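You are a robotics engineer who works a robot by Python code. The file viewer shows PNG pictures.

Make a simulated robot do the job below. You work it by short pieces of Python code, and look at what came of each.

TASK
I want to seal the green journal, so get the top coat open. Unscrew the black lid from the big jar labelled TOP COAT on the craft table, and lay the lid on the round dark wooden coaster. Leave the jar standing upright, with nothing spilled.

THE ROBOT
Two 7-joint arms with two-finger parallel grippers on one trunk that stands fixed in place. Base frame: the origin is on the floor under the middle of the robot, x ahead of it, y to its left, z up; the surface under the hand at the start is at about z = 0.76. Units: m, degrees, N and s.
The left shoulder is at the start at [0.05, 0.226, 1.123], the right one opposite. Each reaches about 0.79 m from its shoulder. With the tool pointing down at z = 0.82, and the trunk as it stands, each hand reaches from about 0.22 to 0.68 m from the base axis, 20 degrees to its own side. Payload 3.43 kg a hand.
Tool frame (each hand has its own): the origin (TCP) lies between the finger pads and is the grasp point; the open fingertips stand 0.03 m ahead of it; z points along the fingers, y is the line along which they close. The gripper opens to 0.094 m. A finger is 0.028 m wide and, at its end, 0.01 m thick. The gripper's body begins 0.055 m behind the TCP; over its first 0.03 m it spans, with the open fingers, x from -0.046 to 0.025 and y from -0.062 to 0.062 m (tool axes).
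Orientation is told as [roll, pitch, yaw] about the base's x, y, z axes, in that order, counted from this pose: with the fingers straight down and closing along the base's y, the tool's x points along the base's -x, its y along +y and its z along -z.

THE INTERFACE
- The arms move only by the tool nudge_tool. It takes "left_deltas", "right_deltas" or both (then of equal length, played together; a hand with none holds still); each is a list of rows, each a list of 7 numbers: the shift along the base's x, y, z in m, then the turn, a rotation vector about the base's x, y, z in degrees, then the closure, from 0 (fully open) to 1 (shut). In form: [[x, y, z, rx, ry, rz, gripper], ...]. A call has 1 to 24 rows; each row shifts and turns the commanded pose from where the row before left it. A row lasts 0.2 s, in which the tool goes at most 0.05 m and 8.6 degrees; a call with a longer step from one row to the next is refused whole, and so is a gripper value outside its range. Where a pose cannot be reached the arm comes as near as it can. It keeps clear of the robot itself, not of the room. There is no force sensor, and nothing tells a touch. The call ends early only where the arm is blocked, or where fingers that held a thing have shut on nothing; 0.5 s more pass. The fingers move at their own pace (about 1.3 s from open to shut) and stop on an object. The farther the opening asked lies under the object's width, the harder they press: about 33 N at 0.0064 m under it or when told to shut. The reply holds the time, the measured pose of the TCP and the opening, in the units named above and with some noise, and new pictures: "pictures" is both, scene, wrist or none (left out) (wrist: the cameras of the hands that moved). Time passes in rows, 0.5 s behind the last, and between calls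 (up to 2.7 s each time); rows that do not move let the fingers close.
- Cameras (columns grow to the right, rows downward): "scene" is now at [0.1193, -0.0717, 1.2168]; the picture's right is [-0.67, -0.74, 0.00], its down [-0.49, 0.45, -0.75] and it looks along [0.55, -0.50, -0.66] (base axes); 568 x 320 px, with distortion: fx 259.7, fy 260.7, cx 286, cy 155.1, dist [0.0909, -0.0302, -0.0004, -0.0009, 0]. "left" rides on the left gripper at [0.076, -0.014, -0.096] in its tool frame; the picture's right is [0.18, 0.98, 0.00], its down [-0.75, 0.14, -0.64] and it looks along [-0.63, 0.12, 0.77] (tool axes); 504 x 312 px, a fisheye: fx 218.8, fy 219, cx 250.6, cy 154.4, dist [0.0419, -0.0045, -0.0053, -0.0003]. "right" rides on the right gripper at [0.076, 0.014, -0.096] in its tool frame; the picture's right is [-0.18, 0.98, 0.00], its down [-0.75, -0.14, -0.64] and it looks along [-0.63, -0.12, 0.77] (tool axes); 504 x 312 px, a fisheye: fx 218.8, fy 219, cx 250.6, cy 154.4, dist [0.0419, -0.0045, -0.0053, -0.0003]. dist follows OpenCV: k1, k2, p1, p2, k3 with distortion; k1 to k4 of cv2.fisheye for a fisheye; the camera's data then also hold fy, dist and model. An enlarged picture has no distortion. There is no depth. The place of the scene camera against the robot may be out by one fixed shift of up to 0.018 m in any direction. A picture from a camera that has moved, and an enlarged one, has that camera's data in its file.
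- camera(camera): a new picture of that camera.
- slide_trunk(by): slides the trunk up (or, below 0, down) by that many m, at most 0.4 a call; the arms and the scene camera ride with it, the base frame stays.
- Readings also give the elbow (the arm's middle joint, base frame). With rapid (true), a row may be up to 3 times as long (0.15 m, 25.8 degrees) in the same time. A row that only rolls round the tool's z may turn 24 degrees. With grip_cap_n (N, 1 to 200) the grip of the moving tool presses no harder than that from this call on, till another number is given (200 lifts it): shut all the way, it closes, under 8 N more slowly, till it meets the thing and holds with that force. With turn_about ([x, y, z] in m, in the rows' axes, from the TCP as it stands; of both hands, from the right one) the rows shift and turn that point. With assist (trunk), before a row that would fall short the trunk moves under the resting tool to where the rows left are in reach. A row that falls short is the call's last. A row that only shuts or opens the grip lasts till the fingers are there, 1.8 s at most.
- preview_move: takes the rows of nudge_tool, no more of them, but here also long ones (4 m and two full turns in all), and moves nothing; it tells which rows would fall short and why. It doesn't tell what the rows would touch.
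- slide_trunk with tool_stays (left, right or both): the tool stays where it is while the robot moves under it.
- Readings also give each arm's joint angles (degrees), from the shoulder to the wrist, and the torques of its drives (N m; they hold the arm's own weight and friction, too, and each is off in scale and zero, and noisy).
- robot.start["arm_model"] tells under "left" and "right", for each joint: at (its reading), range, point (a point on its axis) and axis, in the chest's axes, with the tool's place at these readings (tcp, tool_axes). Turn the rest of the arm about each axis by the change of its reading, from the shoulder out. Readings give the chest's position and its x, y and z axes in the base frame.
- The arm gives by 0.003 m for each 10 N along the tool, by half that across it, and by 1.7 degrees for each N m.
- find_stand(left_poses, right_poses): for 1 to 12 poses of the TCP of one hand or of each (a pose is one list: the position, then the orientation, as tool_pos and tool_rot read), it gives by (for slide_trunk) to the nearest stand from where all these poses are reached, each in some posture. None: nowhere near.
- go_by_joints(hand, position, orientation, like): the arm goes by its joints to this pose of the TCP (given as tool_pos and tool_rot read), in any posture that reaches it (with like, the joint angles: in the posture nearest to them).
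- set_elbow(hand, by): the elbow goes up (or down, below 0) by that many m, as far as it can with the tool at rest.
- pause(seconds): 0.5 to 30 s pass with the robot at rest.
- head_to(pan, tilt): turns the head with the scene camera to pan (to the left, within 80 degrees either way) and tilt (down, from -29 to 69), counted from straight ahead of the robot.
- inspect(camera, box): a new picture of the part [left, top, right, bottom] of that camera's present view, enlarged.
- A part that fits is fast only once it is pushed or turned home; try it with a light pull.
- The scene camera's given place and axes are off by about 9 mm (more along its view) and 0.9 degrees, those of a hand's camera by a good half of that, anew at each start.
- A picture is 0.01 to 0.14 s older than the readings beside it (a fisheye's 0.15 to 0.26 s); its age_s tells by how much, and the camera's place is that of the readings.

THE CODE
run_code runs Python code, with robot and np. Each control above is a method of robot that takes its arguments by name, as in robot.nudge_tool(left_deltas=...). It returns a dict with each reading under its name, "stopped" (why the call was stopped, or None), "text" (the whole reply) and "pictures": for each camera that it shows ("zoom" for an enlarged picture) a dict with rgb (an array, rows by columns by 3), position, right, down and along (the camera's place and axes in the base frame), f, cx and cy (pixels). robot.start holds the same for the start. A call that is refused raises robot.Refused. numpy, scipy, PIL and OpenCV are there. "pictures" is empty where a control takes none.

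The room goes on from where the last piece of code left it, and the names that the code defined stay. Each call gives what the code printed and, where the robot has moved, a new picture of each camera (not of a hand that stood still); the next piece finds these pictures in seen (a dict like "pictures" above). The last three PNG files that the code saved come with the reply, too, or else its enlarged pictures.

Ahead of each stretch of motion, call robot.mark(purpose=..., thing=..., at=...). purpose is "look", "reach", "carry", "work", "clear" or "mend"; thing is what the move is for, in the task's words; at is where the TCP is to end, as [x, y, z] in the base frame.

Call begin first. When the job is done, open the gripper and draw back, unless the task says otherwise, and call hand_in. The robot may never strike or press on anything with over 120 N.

Request:
begin()

```text
The code runs in /workdir/runs/start0.
time: 0.0
left_tool_pos: [0.4715, -0.0316, 1.0309]
left_tool_rot: [0.1, 0.0, 0.0]
left_opening: 0.094
left_joint angles: [90.4, 3.3, -71.5, 73.4, 84.9, -107.8, 69.4]
left_joint torques: [14.89, -1.07, 4.94, 0.96, 0.15, -0.11, -0.05]
left_elbow: [0.357, 0.2219, 1.134]
right_tool_pos: [0.3798, -0.3978, 1.1281]
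right_tool_rot: [0.1, 0.1, 0.0]
right_opening: 0.0939
right_joint angles: [-9.0, 123.8, 20.0, 98.9, -55.7, 92.7, -161.5]
right_joint torques: [7.26, 8.08, 5.0, -3.4, 0.02, 0.07, 0.0]
right_elbow: [0.0972, -0.4742, 1.2894]
trunk travel left (down, up): [-0.151, 0.116]
chest position: [0.0005, -0.0001, 1.1248]
chest axes: [[1.0, 0.0, 0.0], [0.0, 1.0, 0.0], [0.0, 0.0, 1.0]]
head pan, tilt: [-42.1, 41.6]
at 0 s; pictures: scene, right, left
```

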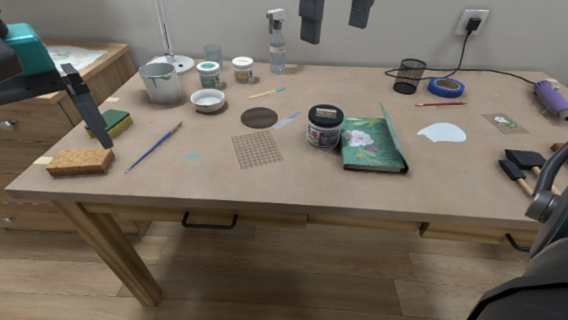

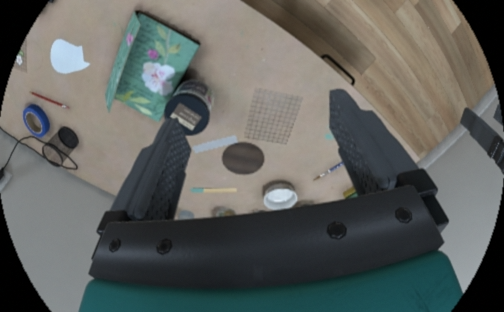

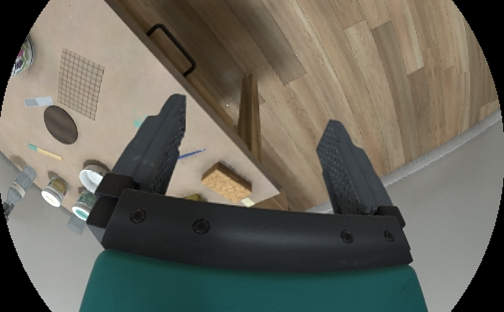

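```python
from PIL import Image
import json
s=robot.start
print(s.keys())
print(s['arm_model'])
for k,p in s['pictures'].items():
    print(k,{a:b for a,b in p.items() if a!='rgb'})
z1=robot.inspect(camera='scene',box=[285,85,365,160])
z2=robot.inspect(camera='scene',box=[200,70,430,200])
z3=robot.inspect(camera='right',box=[145,65,235,145])
for i,z in enumerate([z1,z2,z3]):
    p=z['pictures']['zoom']; print(p['rgb'].shape,{a:b for a,b in p.items() if a!='rgb'})
print(z1['text'])
```

```text
dict_keys(['stopped', 'text', 'time', 'left_tool_pos', 'left_tool_rot', 'left_opening', 'left_joint angles', 'left_joint torques', 'left_elbow', 'right_tool_pos', 'right_tool_rot', 'right_opening', 'right_joint angles', 'right_joint torques', 'right_elbow', 'trunk travel left (down, up)', 'chest position', 'chest axes', 'head pan, tilt', 'pictures', 'arm_model'])
{'left': {'at': [90.37, 3.3, -71.51, 73.39, 84.91, -107.82, 69.4], 'range': [[-66.0, 170.0], [-23.0, 147.0], [-147.0, 147.0], [2.0, 144.0], [-164.0, 164.0], [-115.0, 115.0], [-172.0, 172.0]], 'point': [[0.05, 0.1612, 0.0], [0.05, 0.2256, 0.0], [0.141, 0.2309, 0.0006], [0.3543, 0.2242, 0.0083], [0.4047, 0.1469, 0.0354], [0.4718, -0.0313, 0.0966], [0.4718, -0.0313, 0.0416]], 'axis': [[0.0, -1.0, 0.0], [-0.0065, 0.0, 1.0], [-0.9983, -0.0575, -0.0065], [0.0244, -0.3166, -0.9483], [-0.3356, 0.8909, -0.306], [-0.9358, -0.3525, 0.0], [0.0, 0.0, 1.0]], 'slides': [False, False, False, False, False, False, False], 'tcp': [0.4718, -0.0313, -0.0934], 'tool_axes': [[-1.0, -0.0006, 0.0], [-0.0006, 1.0, 0.0], [0.0, 0.0, -1.0]]}, 'right': {'at': [-9.01, 123.79, 20.01, 98.91, -55.66, 92.71, -161.52], 'range': [[-66.0, 170.0], [-23.0, 147.0], [-147.0, 147.0], [2.0, 144.0], [-164.0, 164.0], [-115.0, 115.0], [-172.0, 172.0]], 'point': [[0.05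, -0.1612, 0.0], [0.05, -0.2256, 0.0], [0.0579, -0.3014, 0.0501], [0.0959, -0.4743, 0.1695], [0.1898, -0.4603, 0.1852], [0.3792, -0.397, 0.1946], [0.3792, -0.397, 0.1396]], 'axis': [[0.0, -1.0, 0.0], [-0.9877, 0.0, 0.1567], [0.0871, -0.8311, 0.5493], [-0.2155, 0.5226, 0.8249], [0.9474, 0.3166, 0.047], [-0.317, 0.9484, 0.0002], [-0.0004, 0.0001, -1.0]], 'slides': [False, False, False, False, False, False, False], 'tcp': [0.3791, -0.397, 0.0046], 'tool_axes': [[-1.0, 0.0, 0.0004], [0.0, 1.0, 0.0001], [-0.0004, 0.0001, -1.0]]}}
scene {'position': array([ 0.1193, -0.0717,  1.2168]), 'right': array([-0.6708, -0.7417,  0.    ]), 'down': array([-0.4923,  0.4452, -0.7479]), 'along': array([ 0.5547, -0.5017, -0.6638]), 'f': 259.7, 'cx': 286.0, 'cy': 155.1, 'fy': 260.7, 'dist': array([ 0.0909, -0.0302, -0.0004, -0.0009,  0.    ]), 'model': 'radial', 'age_s': 0.027}
right {'position': array([ 0.302 , -0.383 ,  1.2233]), 'right': array([1.825e-01, 9.832e-01, 5.000e-04]), 'down': array([ 0.7536, -0.1402,  0.6422]), 'along': array([ 0.6315, -0.1168, -0.7666]), 'f': 218.8, 'cx': 250.6, 'cy': 154.4, 'fy': 219.0, 'dist': array([ 0.0419, -0.0045, -0.0053, -0.0003]), 'model': 'fisheye', 'age_s': 0.206}
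left {'position': array([ 0.3945, -0.0462,  1.1261]), 'right': array([-0.1843,  0.9829,  0.0012]), 'down': array([0.7543, 0.1406, 0.6412]), 'along': array([ 0.63  ,  0.1191, -0.7673]), 'f': 218.8, 'cx': 250.6, 'cy': 154.4, 'fy': 219.0, 'dist': array([ 0.0419, -0.0045, -0.0053, -0.0003]), 'model': 'fisheye', 'age_s': 0.193}
(319, 568, 3) {'position': array([ 0.1193, -0.0717,  1.2168]), 'right': array([-0.6708, -0.7417,  0.    ]), 'down': array([-0.4923,  0.4452, -0.7479]), 'along': array([ 0.5547, -0.5017, -0.6638]), 'f': 1116.2, 'cx': 117.4, 'cy': 298.2, 'age_s': 0.027}
(319, 568, 3) {'position': array([ 0.1193, -0.0717,  1.2168]), 'right': array([-0.6708, -0.7417,  0.    ]), 'down': array([-0.4923,  0.4452, -0.7479]), 'along': array([ 0.5547, -0.5017, -0.6638]), 'f': 645.1, 'cx': 214.7, 'cy': 208.4, 'age_s': 0.027}
(504, 504, 3) {'position': array([ 0.302 , -0.383 ,  1.2233]), 'right': array([1.825e-01, 9.832e-01, 5.000e-04]), 'down': array([ 0.7536, -0.1402,  0.6422]), 'along': array([ 0.6315, -0.1168, -0.7666]), 'f': 1057.2, 'cx': 579.4, 'cy': 519.7, 'age_s': 0.206}
4.30 times; it has an f, cx and cy of its own
at 0 s; pictures: 002_zoom.png, 003_zoom.png, 004_zoom.png
```

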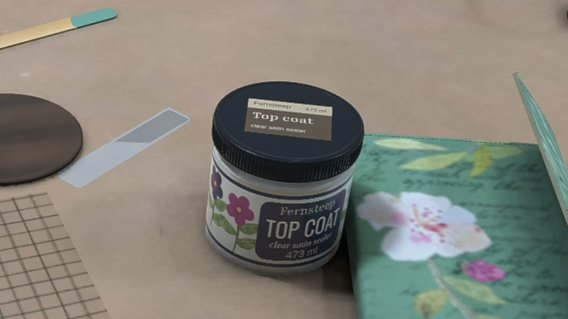

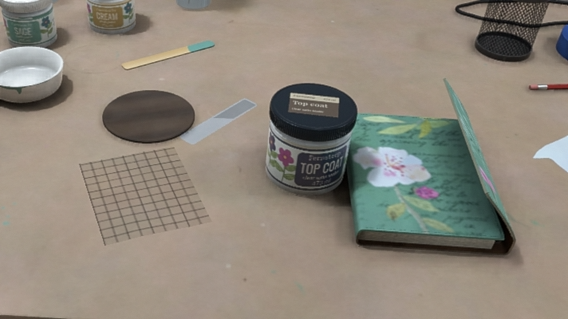

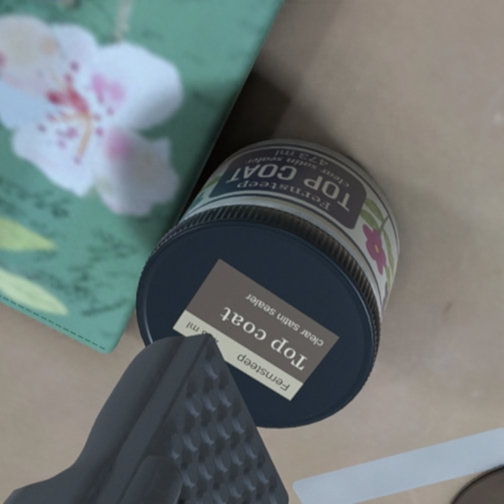

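```python
import cv2
from scipy.spatial.transform import Rotation as Rot
from scipy.optimize import least_squares
def axes(p):
    return np.stack([p['right'],p['down'],p['along']],1)
def ray(p,u,v):
    f=p['f'];fy=p.get('fy',f)
    K=np.array([[f,0,p['cx']],[0,fy,p['cy']],[0,0,1.]])
    pt=np.array([[[u,v]]],float)
    if p.get('model')=='fisheye': q=cv2.fisheye.undistortPoints(pt,K,np.array(p['dist']))[0,0]
    elif p.get('model')=='radial': q=cv2.undistortPoints(pt,K,np.array(p['dist']))[0,0]
    else: q=[(u-p['cx'])/f,(v-p['cy'])/fy]
    d=axes(p)@np.array([q[0],q[1],1]); return d/np.linalg.norm(d)
def onz(p,u,v,z):
    d=ray(p,u,v);o=np.array(p['position']);return o+d*(z-o[2])/d[2]
def proj(p,X):
    X=np.atleast_2d(X).astype(float);C=(X-p['position'])@axes(p)
    f=p['f'];fy=p.get('fy',f)
    K=np.array([[f,0,p['cx']],[0,fy,p['cy']],[0,0,1.]])
    if p.get('model')=='fisheye': return cv2.fisheye.projectPoints(C[None],np.zeros(3),np.zeros(3),K,np.array(p['dist']))[0][0]
    d=np.array(p['dist']) if p.get('model')=='radial' else np.zeros(5)
    return cv2.projectPoints(C,np.zeros(3),np.zeros(3),K,d)[0][:,0]
def tri(obs):
    A=np.zeros((3,3));b=np.zeros(3);L=[]
    for p,u,v in obs:
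        d=ray(p,u,v);M=np.eye(3)-np.outer(d,d);A+=M;b+=M@p['position'];L.append((M,p['position']))
    X=np.linalg.solve(A,b);return X,[round(float(np.linalg.norm(M@(X-o))),4) for M,o in L]
def zoom(cam,box): return robot.inspect(camera=cam,box=box)['pictures']['zoom']
def save(p,name,sc=2,pts=None):
    im=cv2.resize(np.ascontiguousarray(p['rgb']),None,fx=sc,fy=sc,interpolation=cv2.INTER_CUBIC)
    if pts is not None:
        for u,v in proj(p,pts):
            if abs(u)<5000 and abs(v)<5000: cv2.circle(im,(int(round((u+.5)*sc-.5)),int(round((v+.5)*sc-.5))),1,(255,0,0),-1)
    Image.fromarray(im).save(name)
np.set_printoptions(precision=4,suppress=True)
S1=z1['pictures']['zoom'];S2=z2['pictures']['zoom'];R1=z3['pictures']['zoom']
# label corners
for a,b in [((248,98),(293,400)),((333,106),(173,328)),((331,141),(220,259)),((244,131),(338,336))]:
    print(tri([(S1,*a),(R1,*b)]))
S3=zoom('scene',[298,98,352,154]);save(S3,'a.png')
R2=zoom('right',[90,0,320,200]);save(R2,'b.png')
L1=zoom('left',[0,10,110,160]);save(L1,'c.png')
```

```text
(array([ 0.5298, -0.5541,  0.8343]), [0.0024, 0.0024])
(array([ 0.4894, -0.5926,  0.8303]), [0.0017, 0.0017])
(array([ 0.464 , -0.5607,  0.8298]), [0.0013, 0.0013])
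(array([ 0.5039, -0.524 ,  0.8341]), [0.0014, 0.0014])
at 0 s; pictures: a.png, b.png, c.png
```

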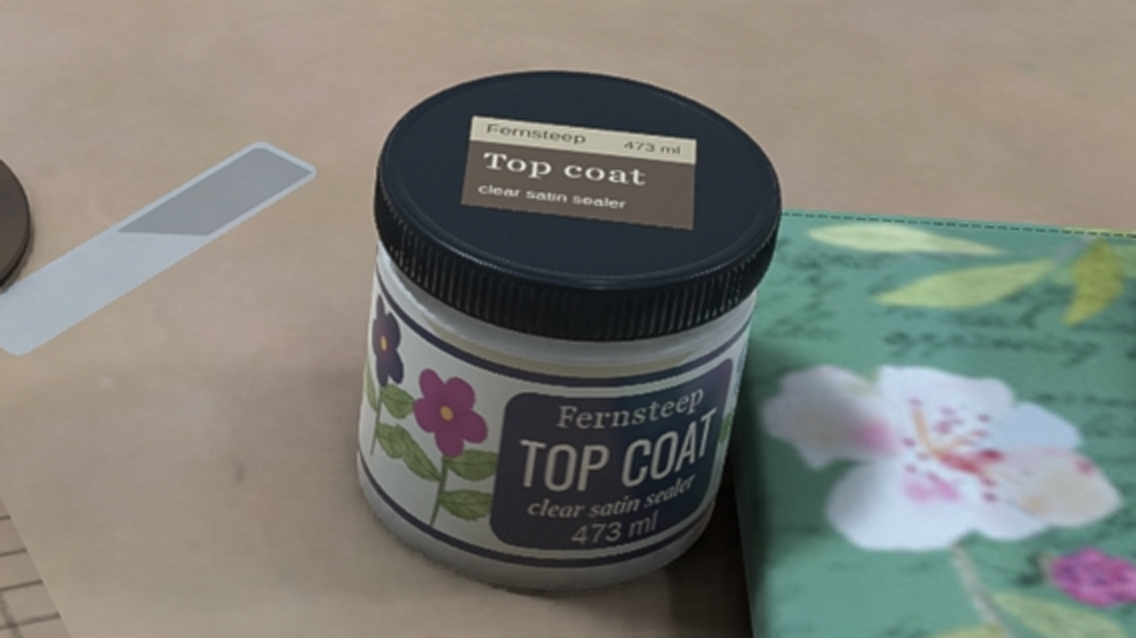

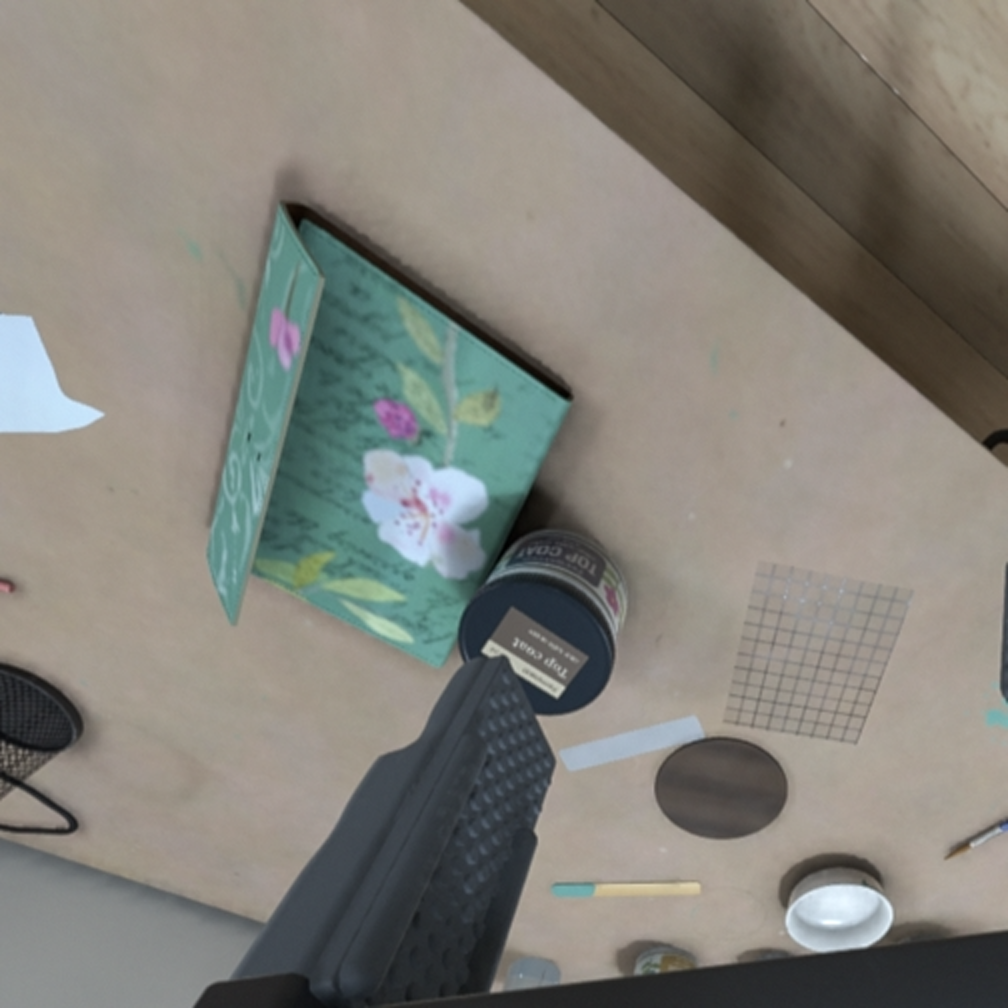

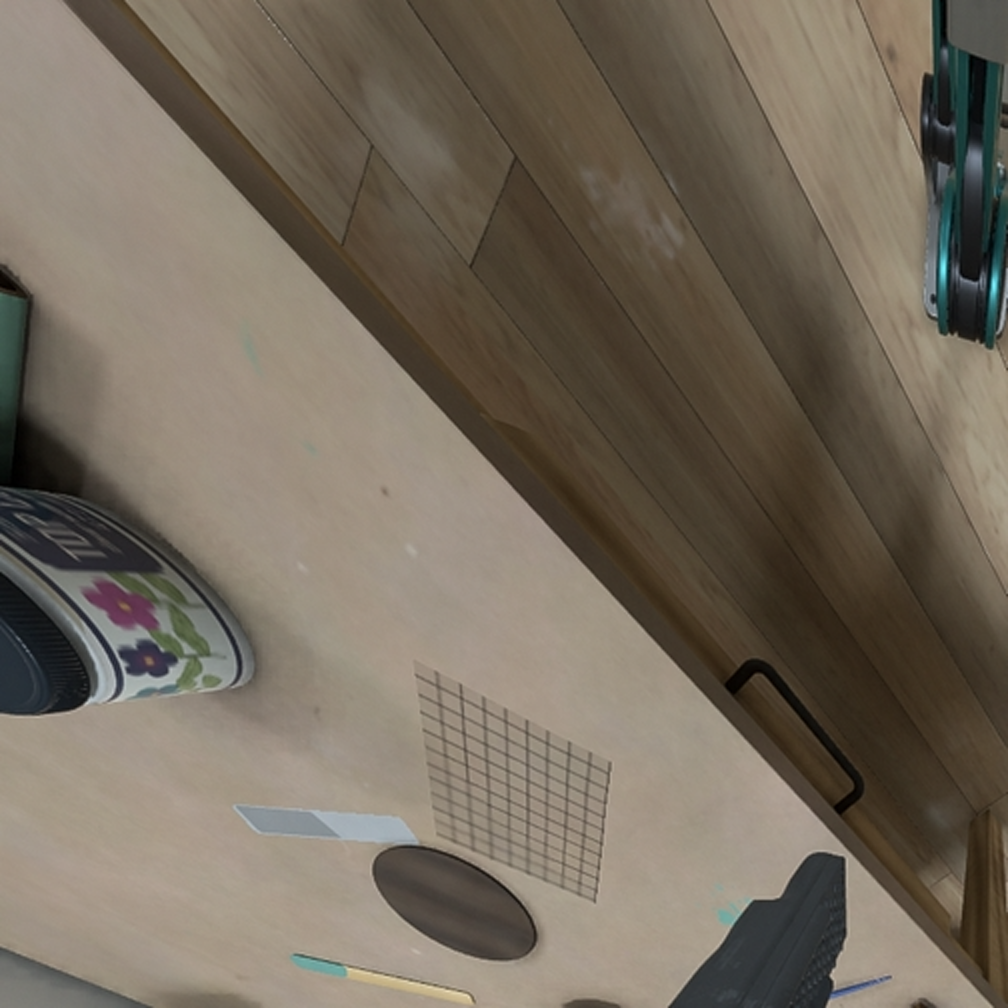

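```python
def h(u,v,sc=2): return ((u+.5)/sc-.5,(v+.5)/sc-.5)
S4=zoom('scene',[215,80,315,175]);save(S4,'a.png')
S5=zoom('scene',[315,95,425,180]);save(S5,'b.png')
save(R1,'c.png')
for a,b in [((760,562),(415,660)),((913,590),(611,764)),((857,744),(596,902)),((724,722),(436,835)),((559,752),(234,806)),((570,771),(262,835))]:
    print(tri([(R2,*h(*a)),(L1,*h(*b))]))
```

```text
(array([ 0.4923, -0.4067,  0.7597]), [0.0013, 0.0013])
(array([ 0.5349, -0.3018,  0.7595]), [0.0003, 0.0003])
(array([ 0.6629, -0.3526,  0.7616]), [0.0022, 0.0022])
(array([ 0.6206, -0.459 ,  0.7609]), [0.0021, 0.0021])
(array([ 0.6264, -0.6055,  0.758 ]), [0.003, 0.003])
(array([ 0.6499, -0.6042,  0.7568]), [0.0026, 0.0026])
at 0 s; pictures: a.png, b.png, c.png
```

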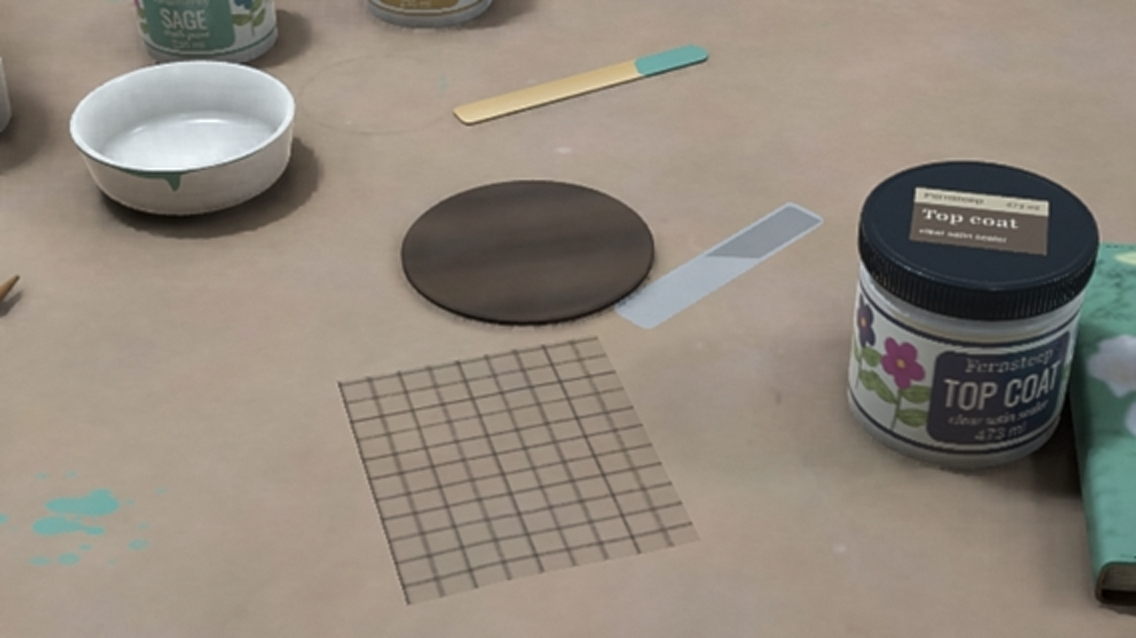

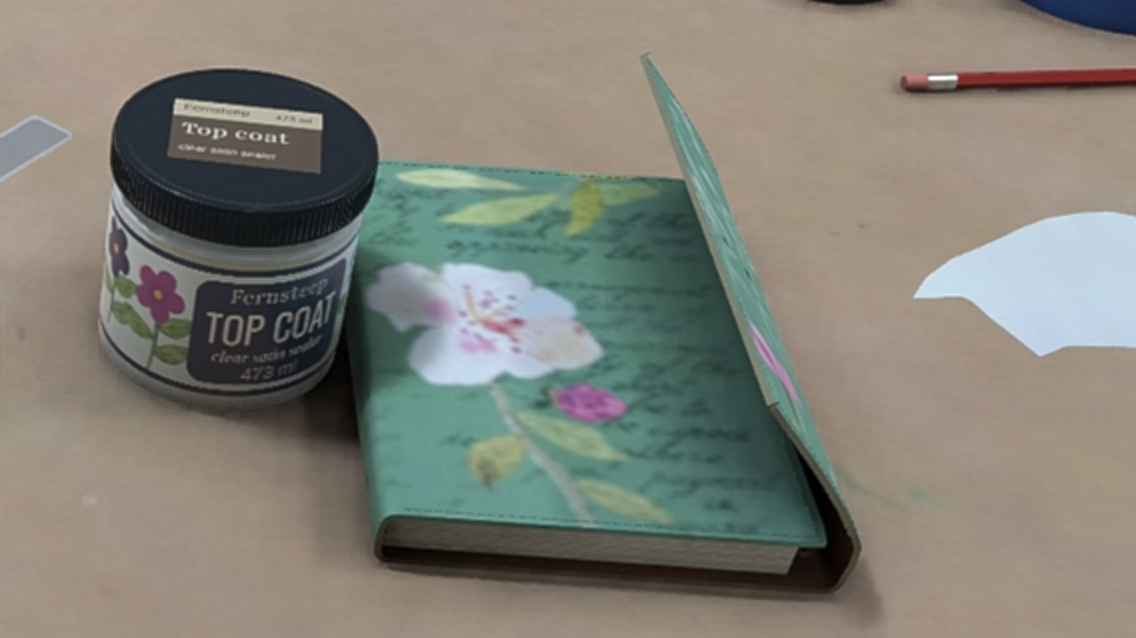

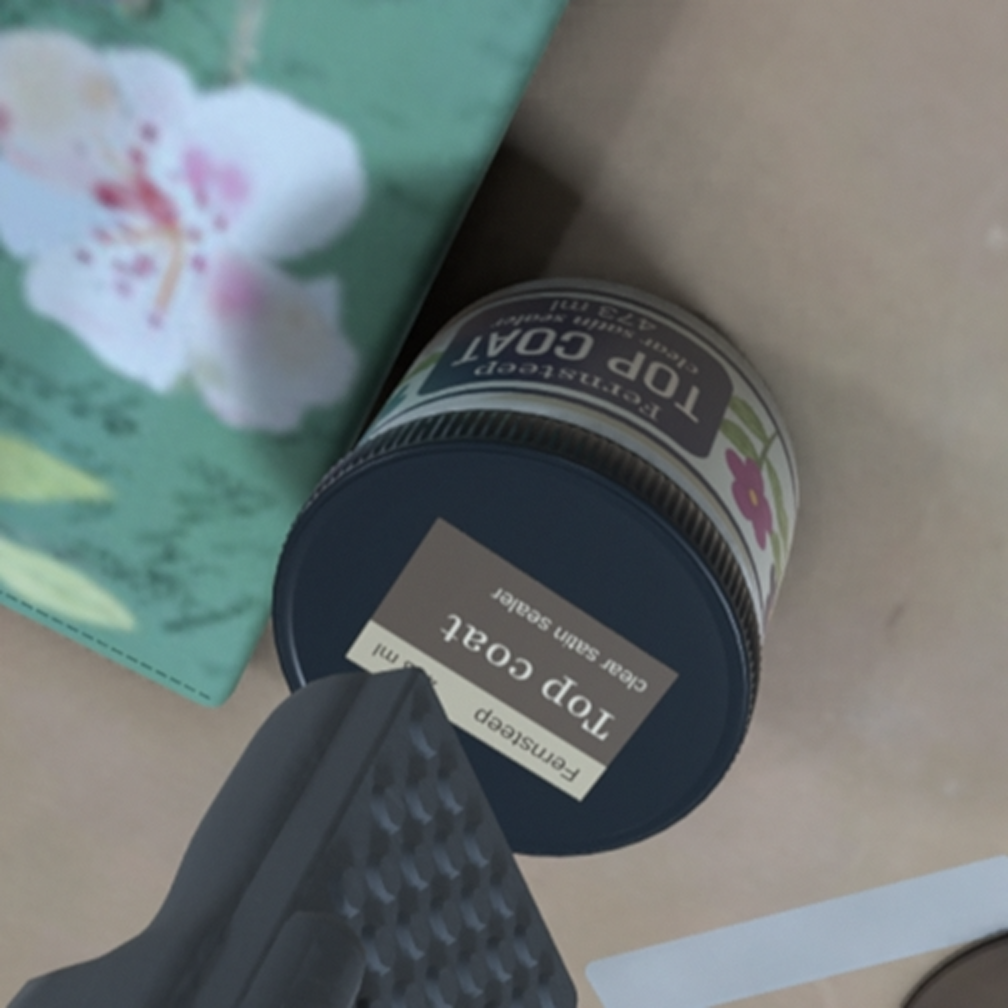

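```python
for p in (S1,S2,S3,S4,S5): p['cam']='scene'
for p in (R1,R2): p['cam']='right'
L1['cam']='left'
CI={'scene':0,'right':1,'left':2}
def corr(p,c):
    c=c[6*CI[p['cam']]:6*CI[p['cam']]+6]
    A=axes(p);U,_,Vt=np.linalg.svd(A);A=U@Vt
    q=dict(p);q['position']=p['position']+A@c[:3];B=A@Rot.from_rotvec(c[3:]).as_matrix()
    q['right'],q['down'],q['along']=B.T;return q
PTS={
'g1':(True,[(R2,760,562),(L1,415,660),(S4,699,541)]),
'g2':(True,[(R2,913,590),(L1,611,764),(S4,408,604)]),
'g3':(True,[(R2,857,744),(L1,596,902),(S4,338,381)]),
'g4':(True,[(R2,724,722),(L1,436,835),(S4,597,336)]),
't1':(True,[(R2,558,751),(L1,232,805),(S4,826,220),(S3,319,173),(R1,583,964)]),
't2':(True,[(R2,570,772),(L1,262,836),(S4,791,201),(S3,261,139)]),
'sp1':(True,[(R2,789,463),(L1,411,550),(S4,839,548),(S5,90,500)]),
'sp2':(True,[(R2,662,850),(S4,563,150)]),
'paper':(True,[(R2,105,414),(S5,914,297)]),
'l1':(False,[(R1,583,802),(S3,472,116)]),
'l2':(False,[(R1,345,657),(S3,696,139)]),
'l3':(False,[(R1,439,517),(S3,693,230)]),
'l4':(False,[(R1,678,675),(S3,461,204)]),
'fl':(False,[(R1,754,497),(S3,447,412),(L1,123,605)]),
'j1':(False,[(R2,233,626),(S5,644,54)]),
'j2':(False,[(R2,323,277),(S5,771,405)]),
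'j3':(False,[(R2,303,220),(S5,827,547)]),
'j4':(False,[(R2,570,401),(S5,385,517)]),
'jf':(False,[(R2,396,418),(S5,591,403)]),
}
del PTS['sp1']
def BA(PTS):
    names=list(PTS);X0=[tri([(p,*h(u,v)) for p,u,v in PTS[n][1]])[0] for n in names]
    sig=np.array([.007,.007,.01,.011,.011,.011]+[.003,.003,.004,.006,.006,.006]*2)
    def res(x):
        c=x[:18];zt=x[18];X=x[19:].reshape(-1,3);r=list(c/sig)+[(zt-.76)/.003]
        cache={}
        for n,P in zip(names,X):
            if PTS[n][0]: r.append((P[2]-zt)/.0005)
            for p,u,v in PTS[n][1]:
                if id(p) not in cache: cache[id(p)]=corr(p,c)
                q=cache[id(p)]
                r+=list((proj(q,P)[0]-h(u,v))/max(.8,p['f']*0.0012))
        L=[P[2] for n,P in zip(names,X) if n in('l1','l2','l3','l4')]
        r+=list((np.array(L)-np.mean(L))/.0003)
        return np.array(r)
    o=least_squares(res,np.r_[np.zeros(18),.76,np.ravel(X0)],loss='soft_l1',x_scale=.01)
    print('cost',o.cost,'zt',o.x[18]);print(o.x[:18].reshape(3,6))
    P=dict(zip(names,o.x[19:].reshape(-1,3)))
    for n in names: print(n,P[n],[np.round(proj(corr(p,o.x[:18]),P[n])[0]-h(u,v),1).tolist() for p,u,v in PTS[n][1]])
    return o.x[:18],P
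C,P=BA(PTS)
lc=np.mean([P[k] for k in ('l1','l2','l3','l4')],0);print(lc)
def fitc(Q):
    Q=np.array(Q)[:,:2];o=least_squares(lambda x:np.linalg.norm(Q-x[:2],axis=1)-x[2],[*Q.mean(0),.04]);return o.x,np.abs(o.fun).max()
print('lid S',fitc([onz(corr(S3,C),*h(*a),lc[2]-.001) for a in [(380,160),(420,103),(480,77),(560,70),(640,83),(720,118),(770,168),(780,205),(720,278),(600,290),(480,260),(400,205)]]))
print('lid R',fitc([onz(corr(R1,C),*h(*a),lc[2]-.001) for a in [(273,610),(290,530),(360,466),(470,440),(600,478),(700,565),(752,680),(720,775),(640,842),(550,856),(290,690)]]))
print('coaster',fitc([onz(corr(S4,C),*h(*a),.765) for a in [(402,255),(440,202),(530,180),(620,203),(654,250),(620,298),(530,321),(440,303)]]))
print('coaster',fitc([onz(corr(R2,C),*h(*a),.765) for a in [(655,788),(722,738),(788,788),(722,838)]]))
def circ(c,r,z,n=90):
    t=np.linspace(0,2*np.pi,n,endpoint=False);return np.c_[c[0]+r*np.cos(t),c[1]+r*np.sin(t),np.full(n,z)]
pts=np.r_[circ(lc,.044,lc[2]-.001),circ(lc,.044,lc[2]-.017),circ(lc,.044,.765)]
save(corr(S3,C),'a.png',2,pts);save(corr(R1,C),'b.png',2,pts);save(corr(L1,C),'c.png',2,pts)
```

```text
cost 8.150574831901178 zt 0.7604043686387097
[[-0.0007 -0.0046 -0.004   0.0011  0.0051 -0.026 ]
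 [-0.001  -0.001   0.0045  0.0023  0.0002  0.0042]
 [ 0.0012  0.0003 -0.0013 -0.0016 -0.0016 -0.0026]]
g1 [ 0.4917 -0.4073  0.7604] [[-0.2, -0.6], [0.2, 0.0], [-0.2, -0.5]]
g2 [ 0.5348 -0.3023  0.7603] [[0.7, 0.7], [-0.0, -0.8], [0.1, -0.3]]
g3 [ 0.6643 -0.3544  0.7605] [[-0.3, 0.1], [0.0, 0.6], [0.1, 0.9]]
g4 [ 0.6205 -0.4601  0.7605] [[-0.4, -0.1], [0.4, 0.1], [0.1, 0.1]]
t1 [ 0.6236 -0.604   0.7605] [[0.0, -0.1], [0.3, 0.3], [-0.1, 0.5], [0.5, -0.4], [-0.4, -0.1]]
t2 [ 0.648  -0.6027  0.7603] [[-0.3, 0.0], [-1.0, -0.2], [-0.9, 0.2], [-1.3, 0.1]]
sp2 [ 0.7574 -0.5478  0.7603] [[0.6, -0.1], [0.4, -0.5]]
paper [ 0.3272 -0.7811  0.7604] [[0.2, 0.0], [0.4, -0.2]]
l1 [ 0.5208 -0.5458  0.8502] [[-0.2, -0.1], [-0.5, 0.0]]
l2 [ 0.4798 -0.5797  0.8501] [[0.0, 0.1], [0.2, 0.2]]
l3 [ 0.4551 -0.5496  0.8501] [[0.0, -0.0], [0.0, -0.2]]
l4 [ 0.4959 -0.5165  0.8501] [[0.1, 0.0], [0.2, -0.1]]
fl [ 0.4814 -0.5029  0.8058] [[0.0, 0.0], [0.1, 0.1], [-0.0, 0.0]]
j1 [ 0.4404 -0.7281  0.8379] [[0.2, 0.1], [0.4, 0.0]]
j2 [ 0.2928 -0.5743  0.8382] [[0.0, 0.0], [0.1, 0.0]]
j3 [ 0.2682 -0.6005  0.7792] [[-0.1, -0.0], [-0.2, 0.0]]
j4 [ 0.3694 -0.4966  0.7825] [[-0.2, -0.1], [-0.3, -0.1]]
jf [ 0.3592 -0.5982  0.7831] [[0.1, 0.1], [0.3, 0.0]]
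[ 0.4879 -0.5479  0.8501]
lid S (array([ 0.4878, -0.5481,  0.0462]), np.float64(0.002575026884892584))
lid R (array([ 0.4879, -0.5482,  0.0462]), np.float64(0.000857738525792788))
coaster (array([ 0.6908, -0.4753,  0.0587]), np.float64(0.0012049416112335093))
coaster (array([ 0.6905, -0.476 ,  0.0586]), np.float64(0.00010208701865802028))
at 0 s; pictures: a.png, b.png, c.png
```

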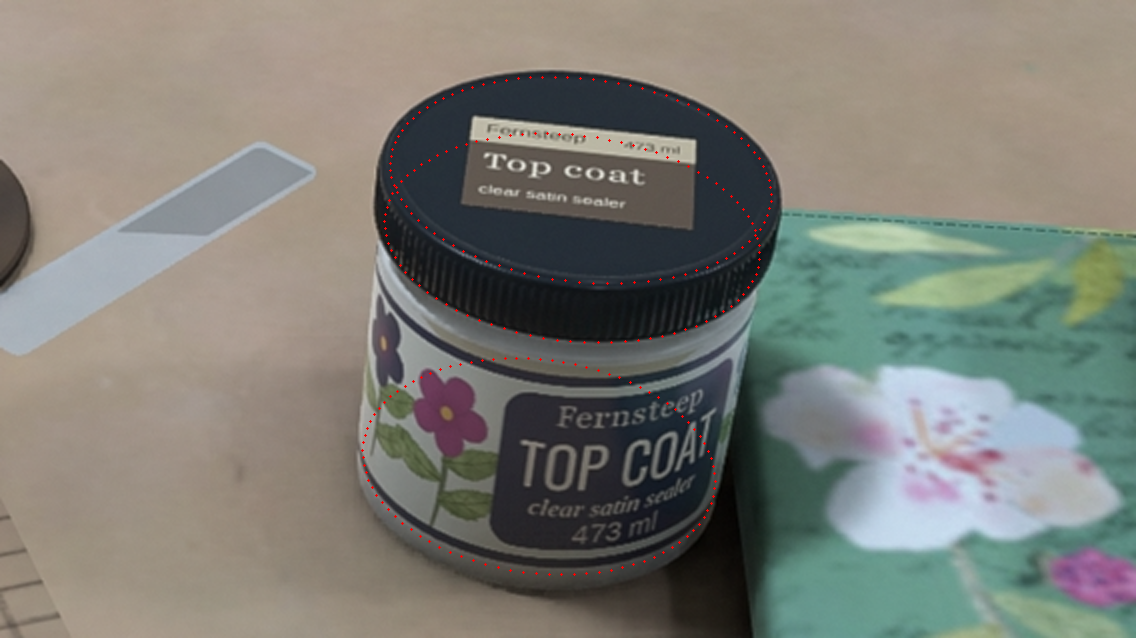

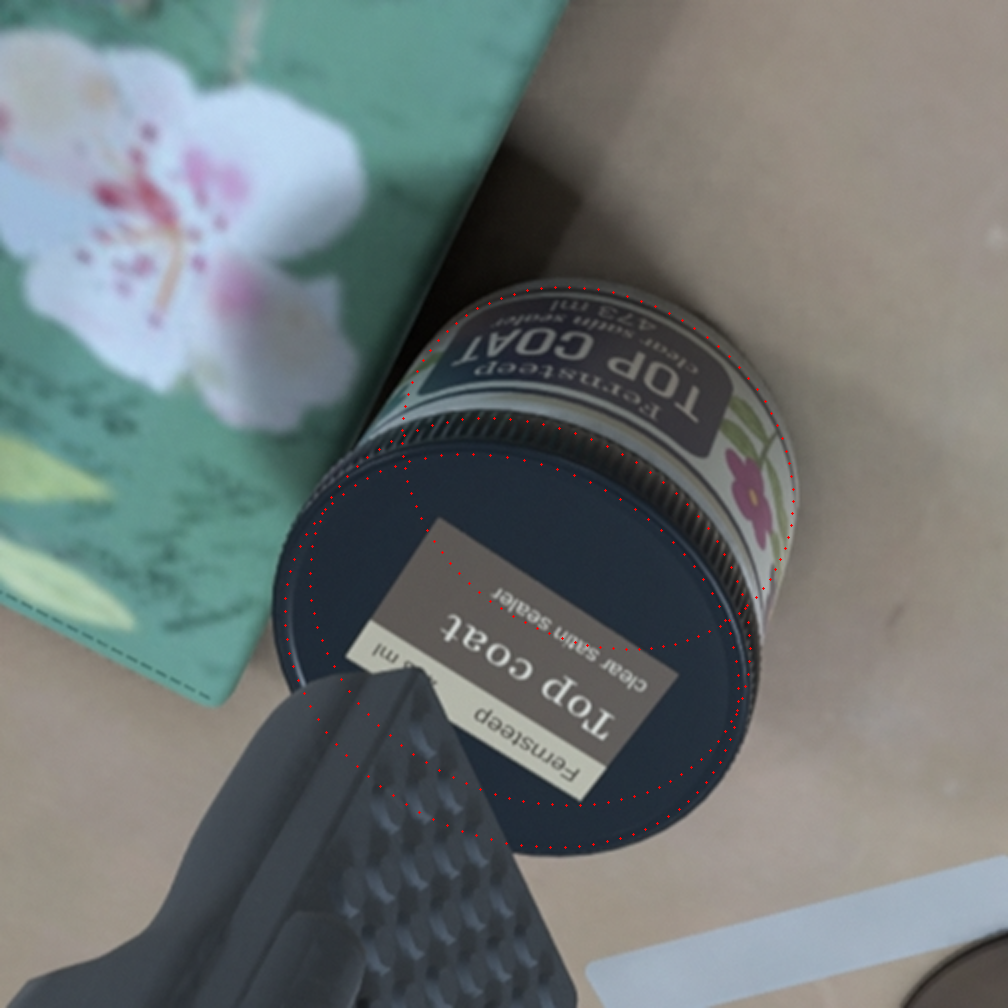

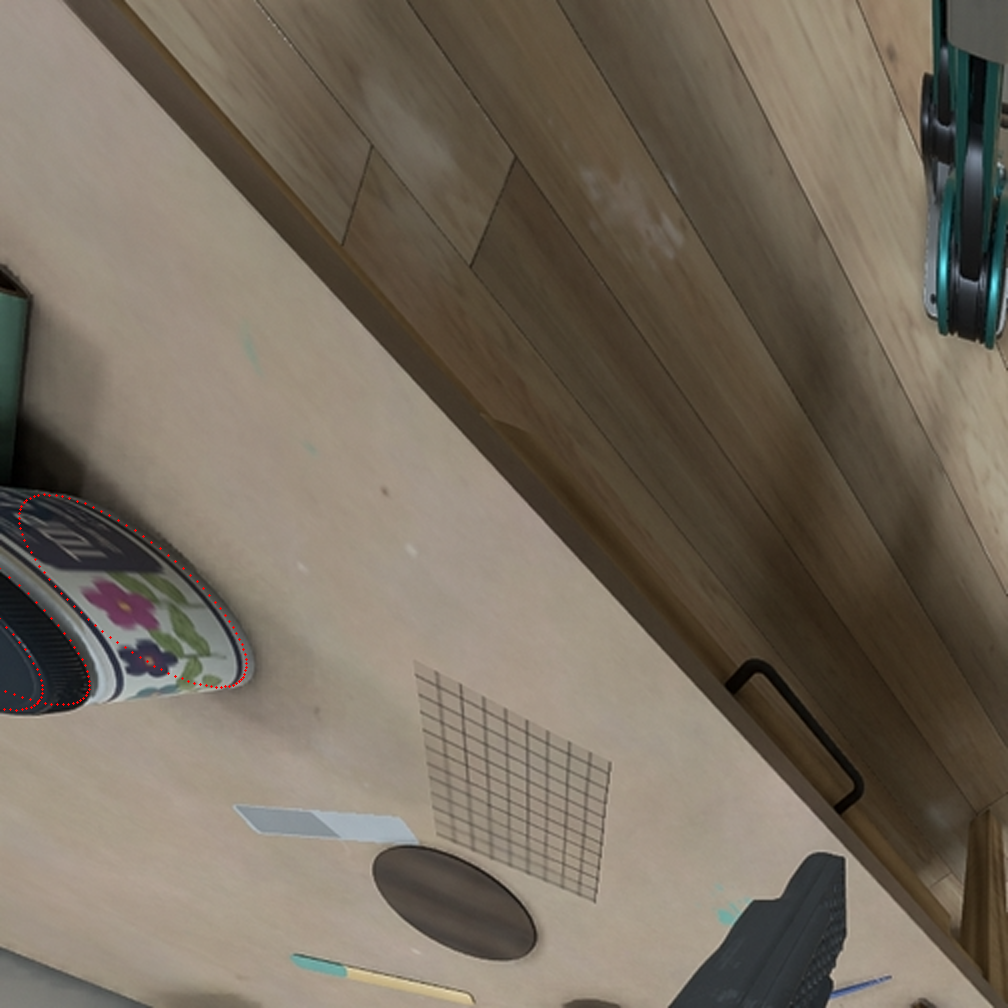

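```python
F1=zoom('scene',[280,0,390,55]);F1['cam']='scene';save(F1,'a.png')
F2=zoom('scene',[0,10,150,160]);F2['cam']='scene';save(F2,'b.png')
F3=robot.camera(camera='right')['pictures']['right'];F3['cam']='right';save(F3,'c.png',3)
sc=dict(s['pictures']['scene']);sc['cam']='scene'
for a in [(5,189),(100,194),(284,206),(500,221),(138,70),(540,68)]: print('table',onz(corr(sc,C),*a,.76))
for n,a in dict(brush1=(125,173),brush2=(182,122),sponge1=(50,178),sponge2=(108,174),sponge3=(115,158),gs=(132,124),gs2=(110,140),bowl=(208,108),cup=(165,100),stain=(192,156)).items(): print(n,onz(corr(sc,C),*a,.76))
print('journal corner',onz(corr(R2,C),*h(442,668),.783))
```

```text
table [0.8105 0.1126 0.76  ]
table [ 0.6696 -0.0286  0.76  ]
table [ 0.3819 -0.3101  0.76  ]
table [ 0.0683 -0.6286  0.76  ]
table [ 1.2549 -0.31    0.76  ]
table [ 0.2352 -1.5938  0.76  ]
brush1 [ 0.7028 -0.0879  0.76  ]
brush2 [ 0.8208 -0.2819  0.76  ]
sponge1 [0.79   0.0387 0.76  ]
sponge2 [ 0.7238 -0.0583  0.76  ]
sponge3 [ 0.7728 -0.0869  0.76  ]
gs [ 0.8984 -0.1678  0.76  ]
gs2 [ 0.8567 -0.0992  0.76  ]
bowl [ 0.8443 -0.3813  0.76  ]
cup [ 0.975 -0.296  0.76 ]
stain [ 0.6601 -0.2334  0.76  ]
journal corner [ 0.5189 -0.6495  0.783 ]
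at 0 s; pictures: a.png, b.png, c.png
```

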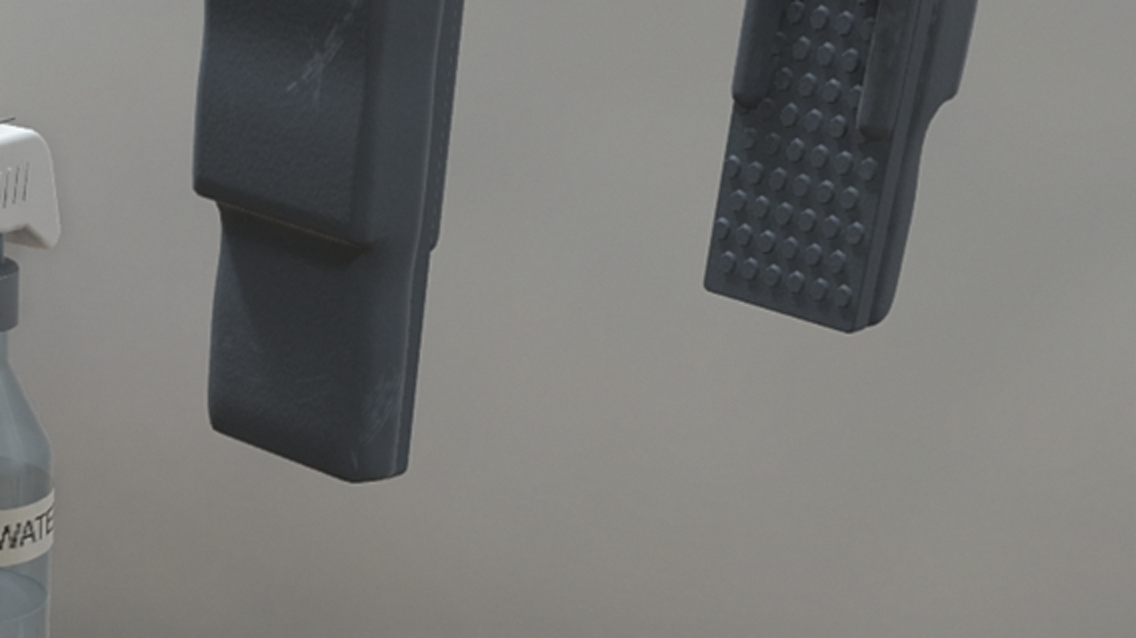

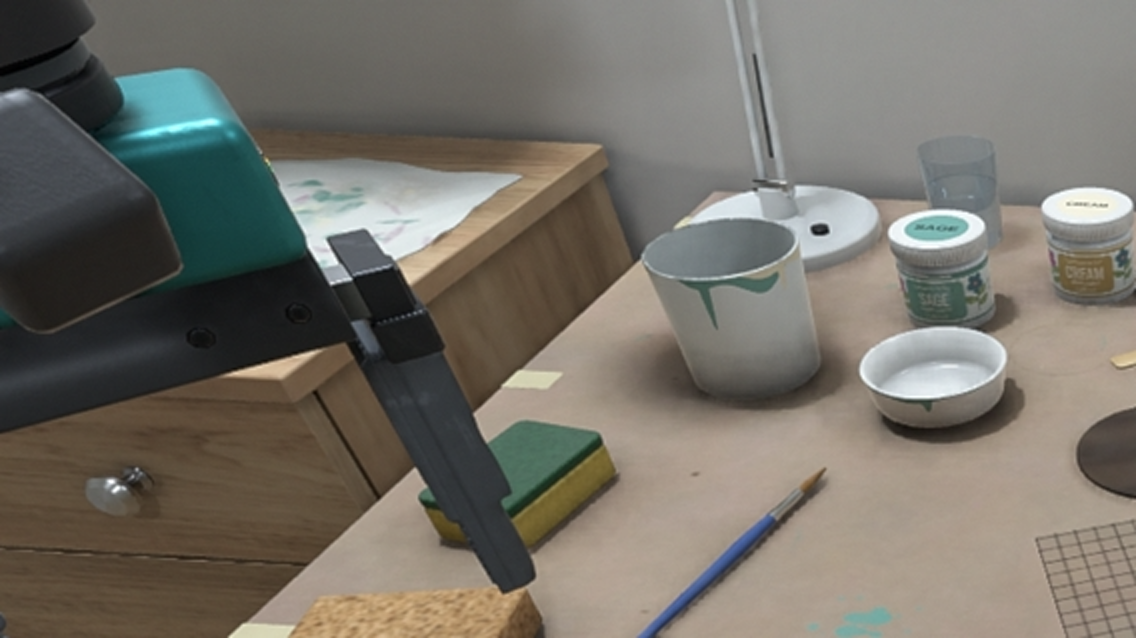

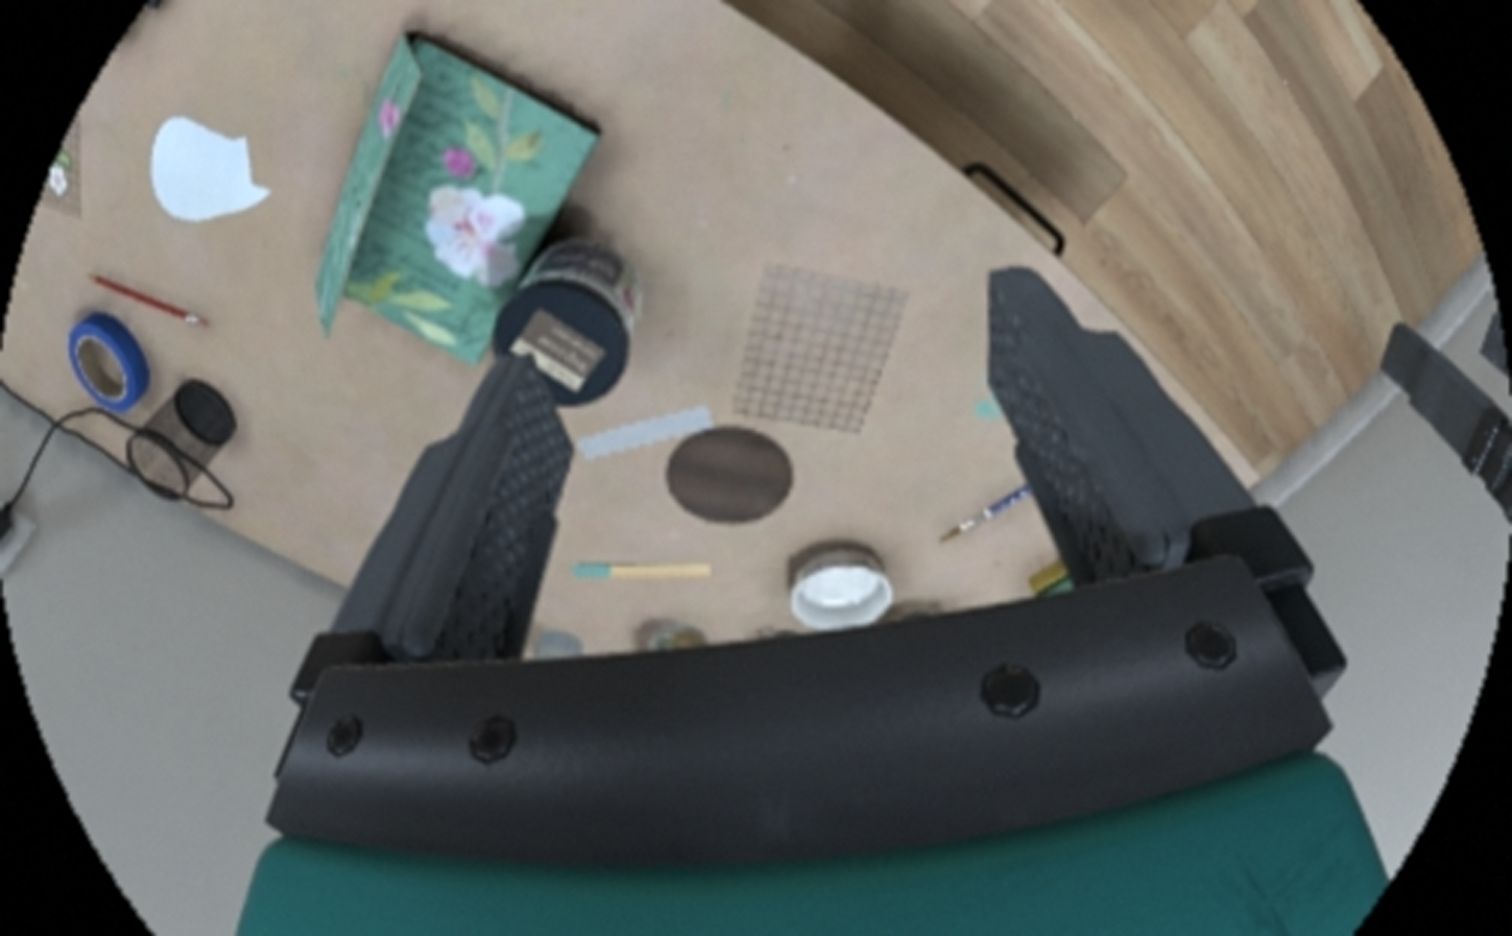

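```python
T1=zoom('right',[150,108,210,168]);T1['cam']='right';save(T1,'a.png')
T2=zoom('right',[305,80,365,140]);T2['cam']='right';save(T2,'b.png')
R0=np.diag([-1.,1,-1])
def Rtool(rpy): return Rot.from_euler('xyz',rpy,degrees=True).as_matrix()@R0
def rpy_of(R): return Rot.from_matrix(R@R0).as_euler('xyz',degrees=True)
AM=s['arm_model']
def fk(q,hand='right',chest=(0,0,1.1235)):
    m=AM[hand];R=np.eye(3);t=np.zeros(3);pts=[];ax=[]
    for i in range(7):
        a=np.array(m['axis'][i]);a/=np.linalg.norm(a);p=np.array(m['point'][i])
        pts.append(R@p+t+chest);ax.append(R@a)
        Ri=Rot.from_rotvec(a*np.radians(q[i]-m['at'][i])).as_matrix()
        t=t+R@(p-Ri@p);R=R@Ri
    return R@m['tcp']+t+chest,R@np.array(m['tool_axes']).T,np.array(pts),np.array(ax)
def ik(p,R,q0,hand='right',chest=(0,0,1.1235),w=1e-5):
    rg=np.array(AM[hand]['range']);q0=np.clip(np.array(q0,float),rg[:,0]+.1,rg[:,1]-.1)
    def f(q):
        a,B,_,_=fk(q,hand,chest);return np.r_[a-p,.2*Rot.from_matrix(B@R.T).as_rotvec(),w*(q-q0)]
    o=least_squares(f,q0,bounds=(rg[:,0],rg[:,1]));return o.x,np.linalg.norm(o.fun[:6])
q0=s['right_joint angles']
for z in (.95,.865):
    q,e=ik(np.array([lc[0],lc[1],z]),Rtool([0,0,0]),q0);print(q.round(1),e,fk(q)[2][3])
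print(robot.preview_move(right_deltas=[[lc[0]-.3795,lc[1]+.3975,.865-1.128,0,0,0,0]])['text'])
for th in (0,25,30,35,40,45):
    print(th,robot.find_stand(right_poses=[[.688,-.475,.80,0,-th,-21]])['text'])
```

```text
[ -66.   113.2   57.2   70.9  -83.2   80.7 -172. ] 0.035861280417056475 [ 0.178  -0.4981  1.1686]
[ -66.   117.8   37.8   71.4  -75.6   62.2 -172. ] 0.037287393918064064 [ 0.1956 -0.4887  1.171 ]
right hand would fall short: row 1 (row 1: joint 1, 7 at its end (1 is at the shoulder); short by 0.115 m and 0.0 degrees; another posture of the arm reaches the last pose; with assist the robot looks for a place from which the rows are in reach)
0 by: None
25 by: None
30 by: None
35 by: None
40 by: -0.1
45 by: -0.1
at 0 s; pictures: scene, a.png, b.png
```

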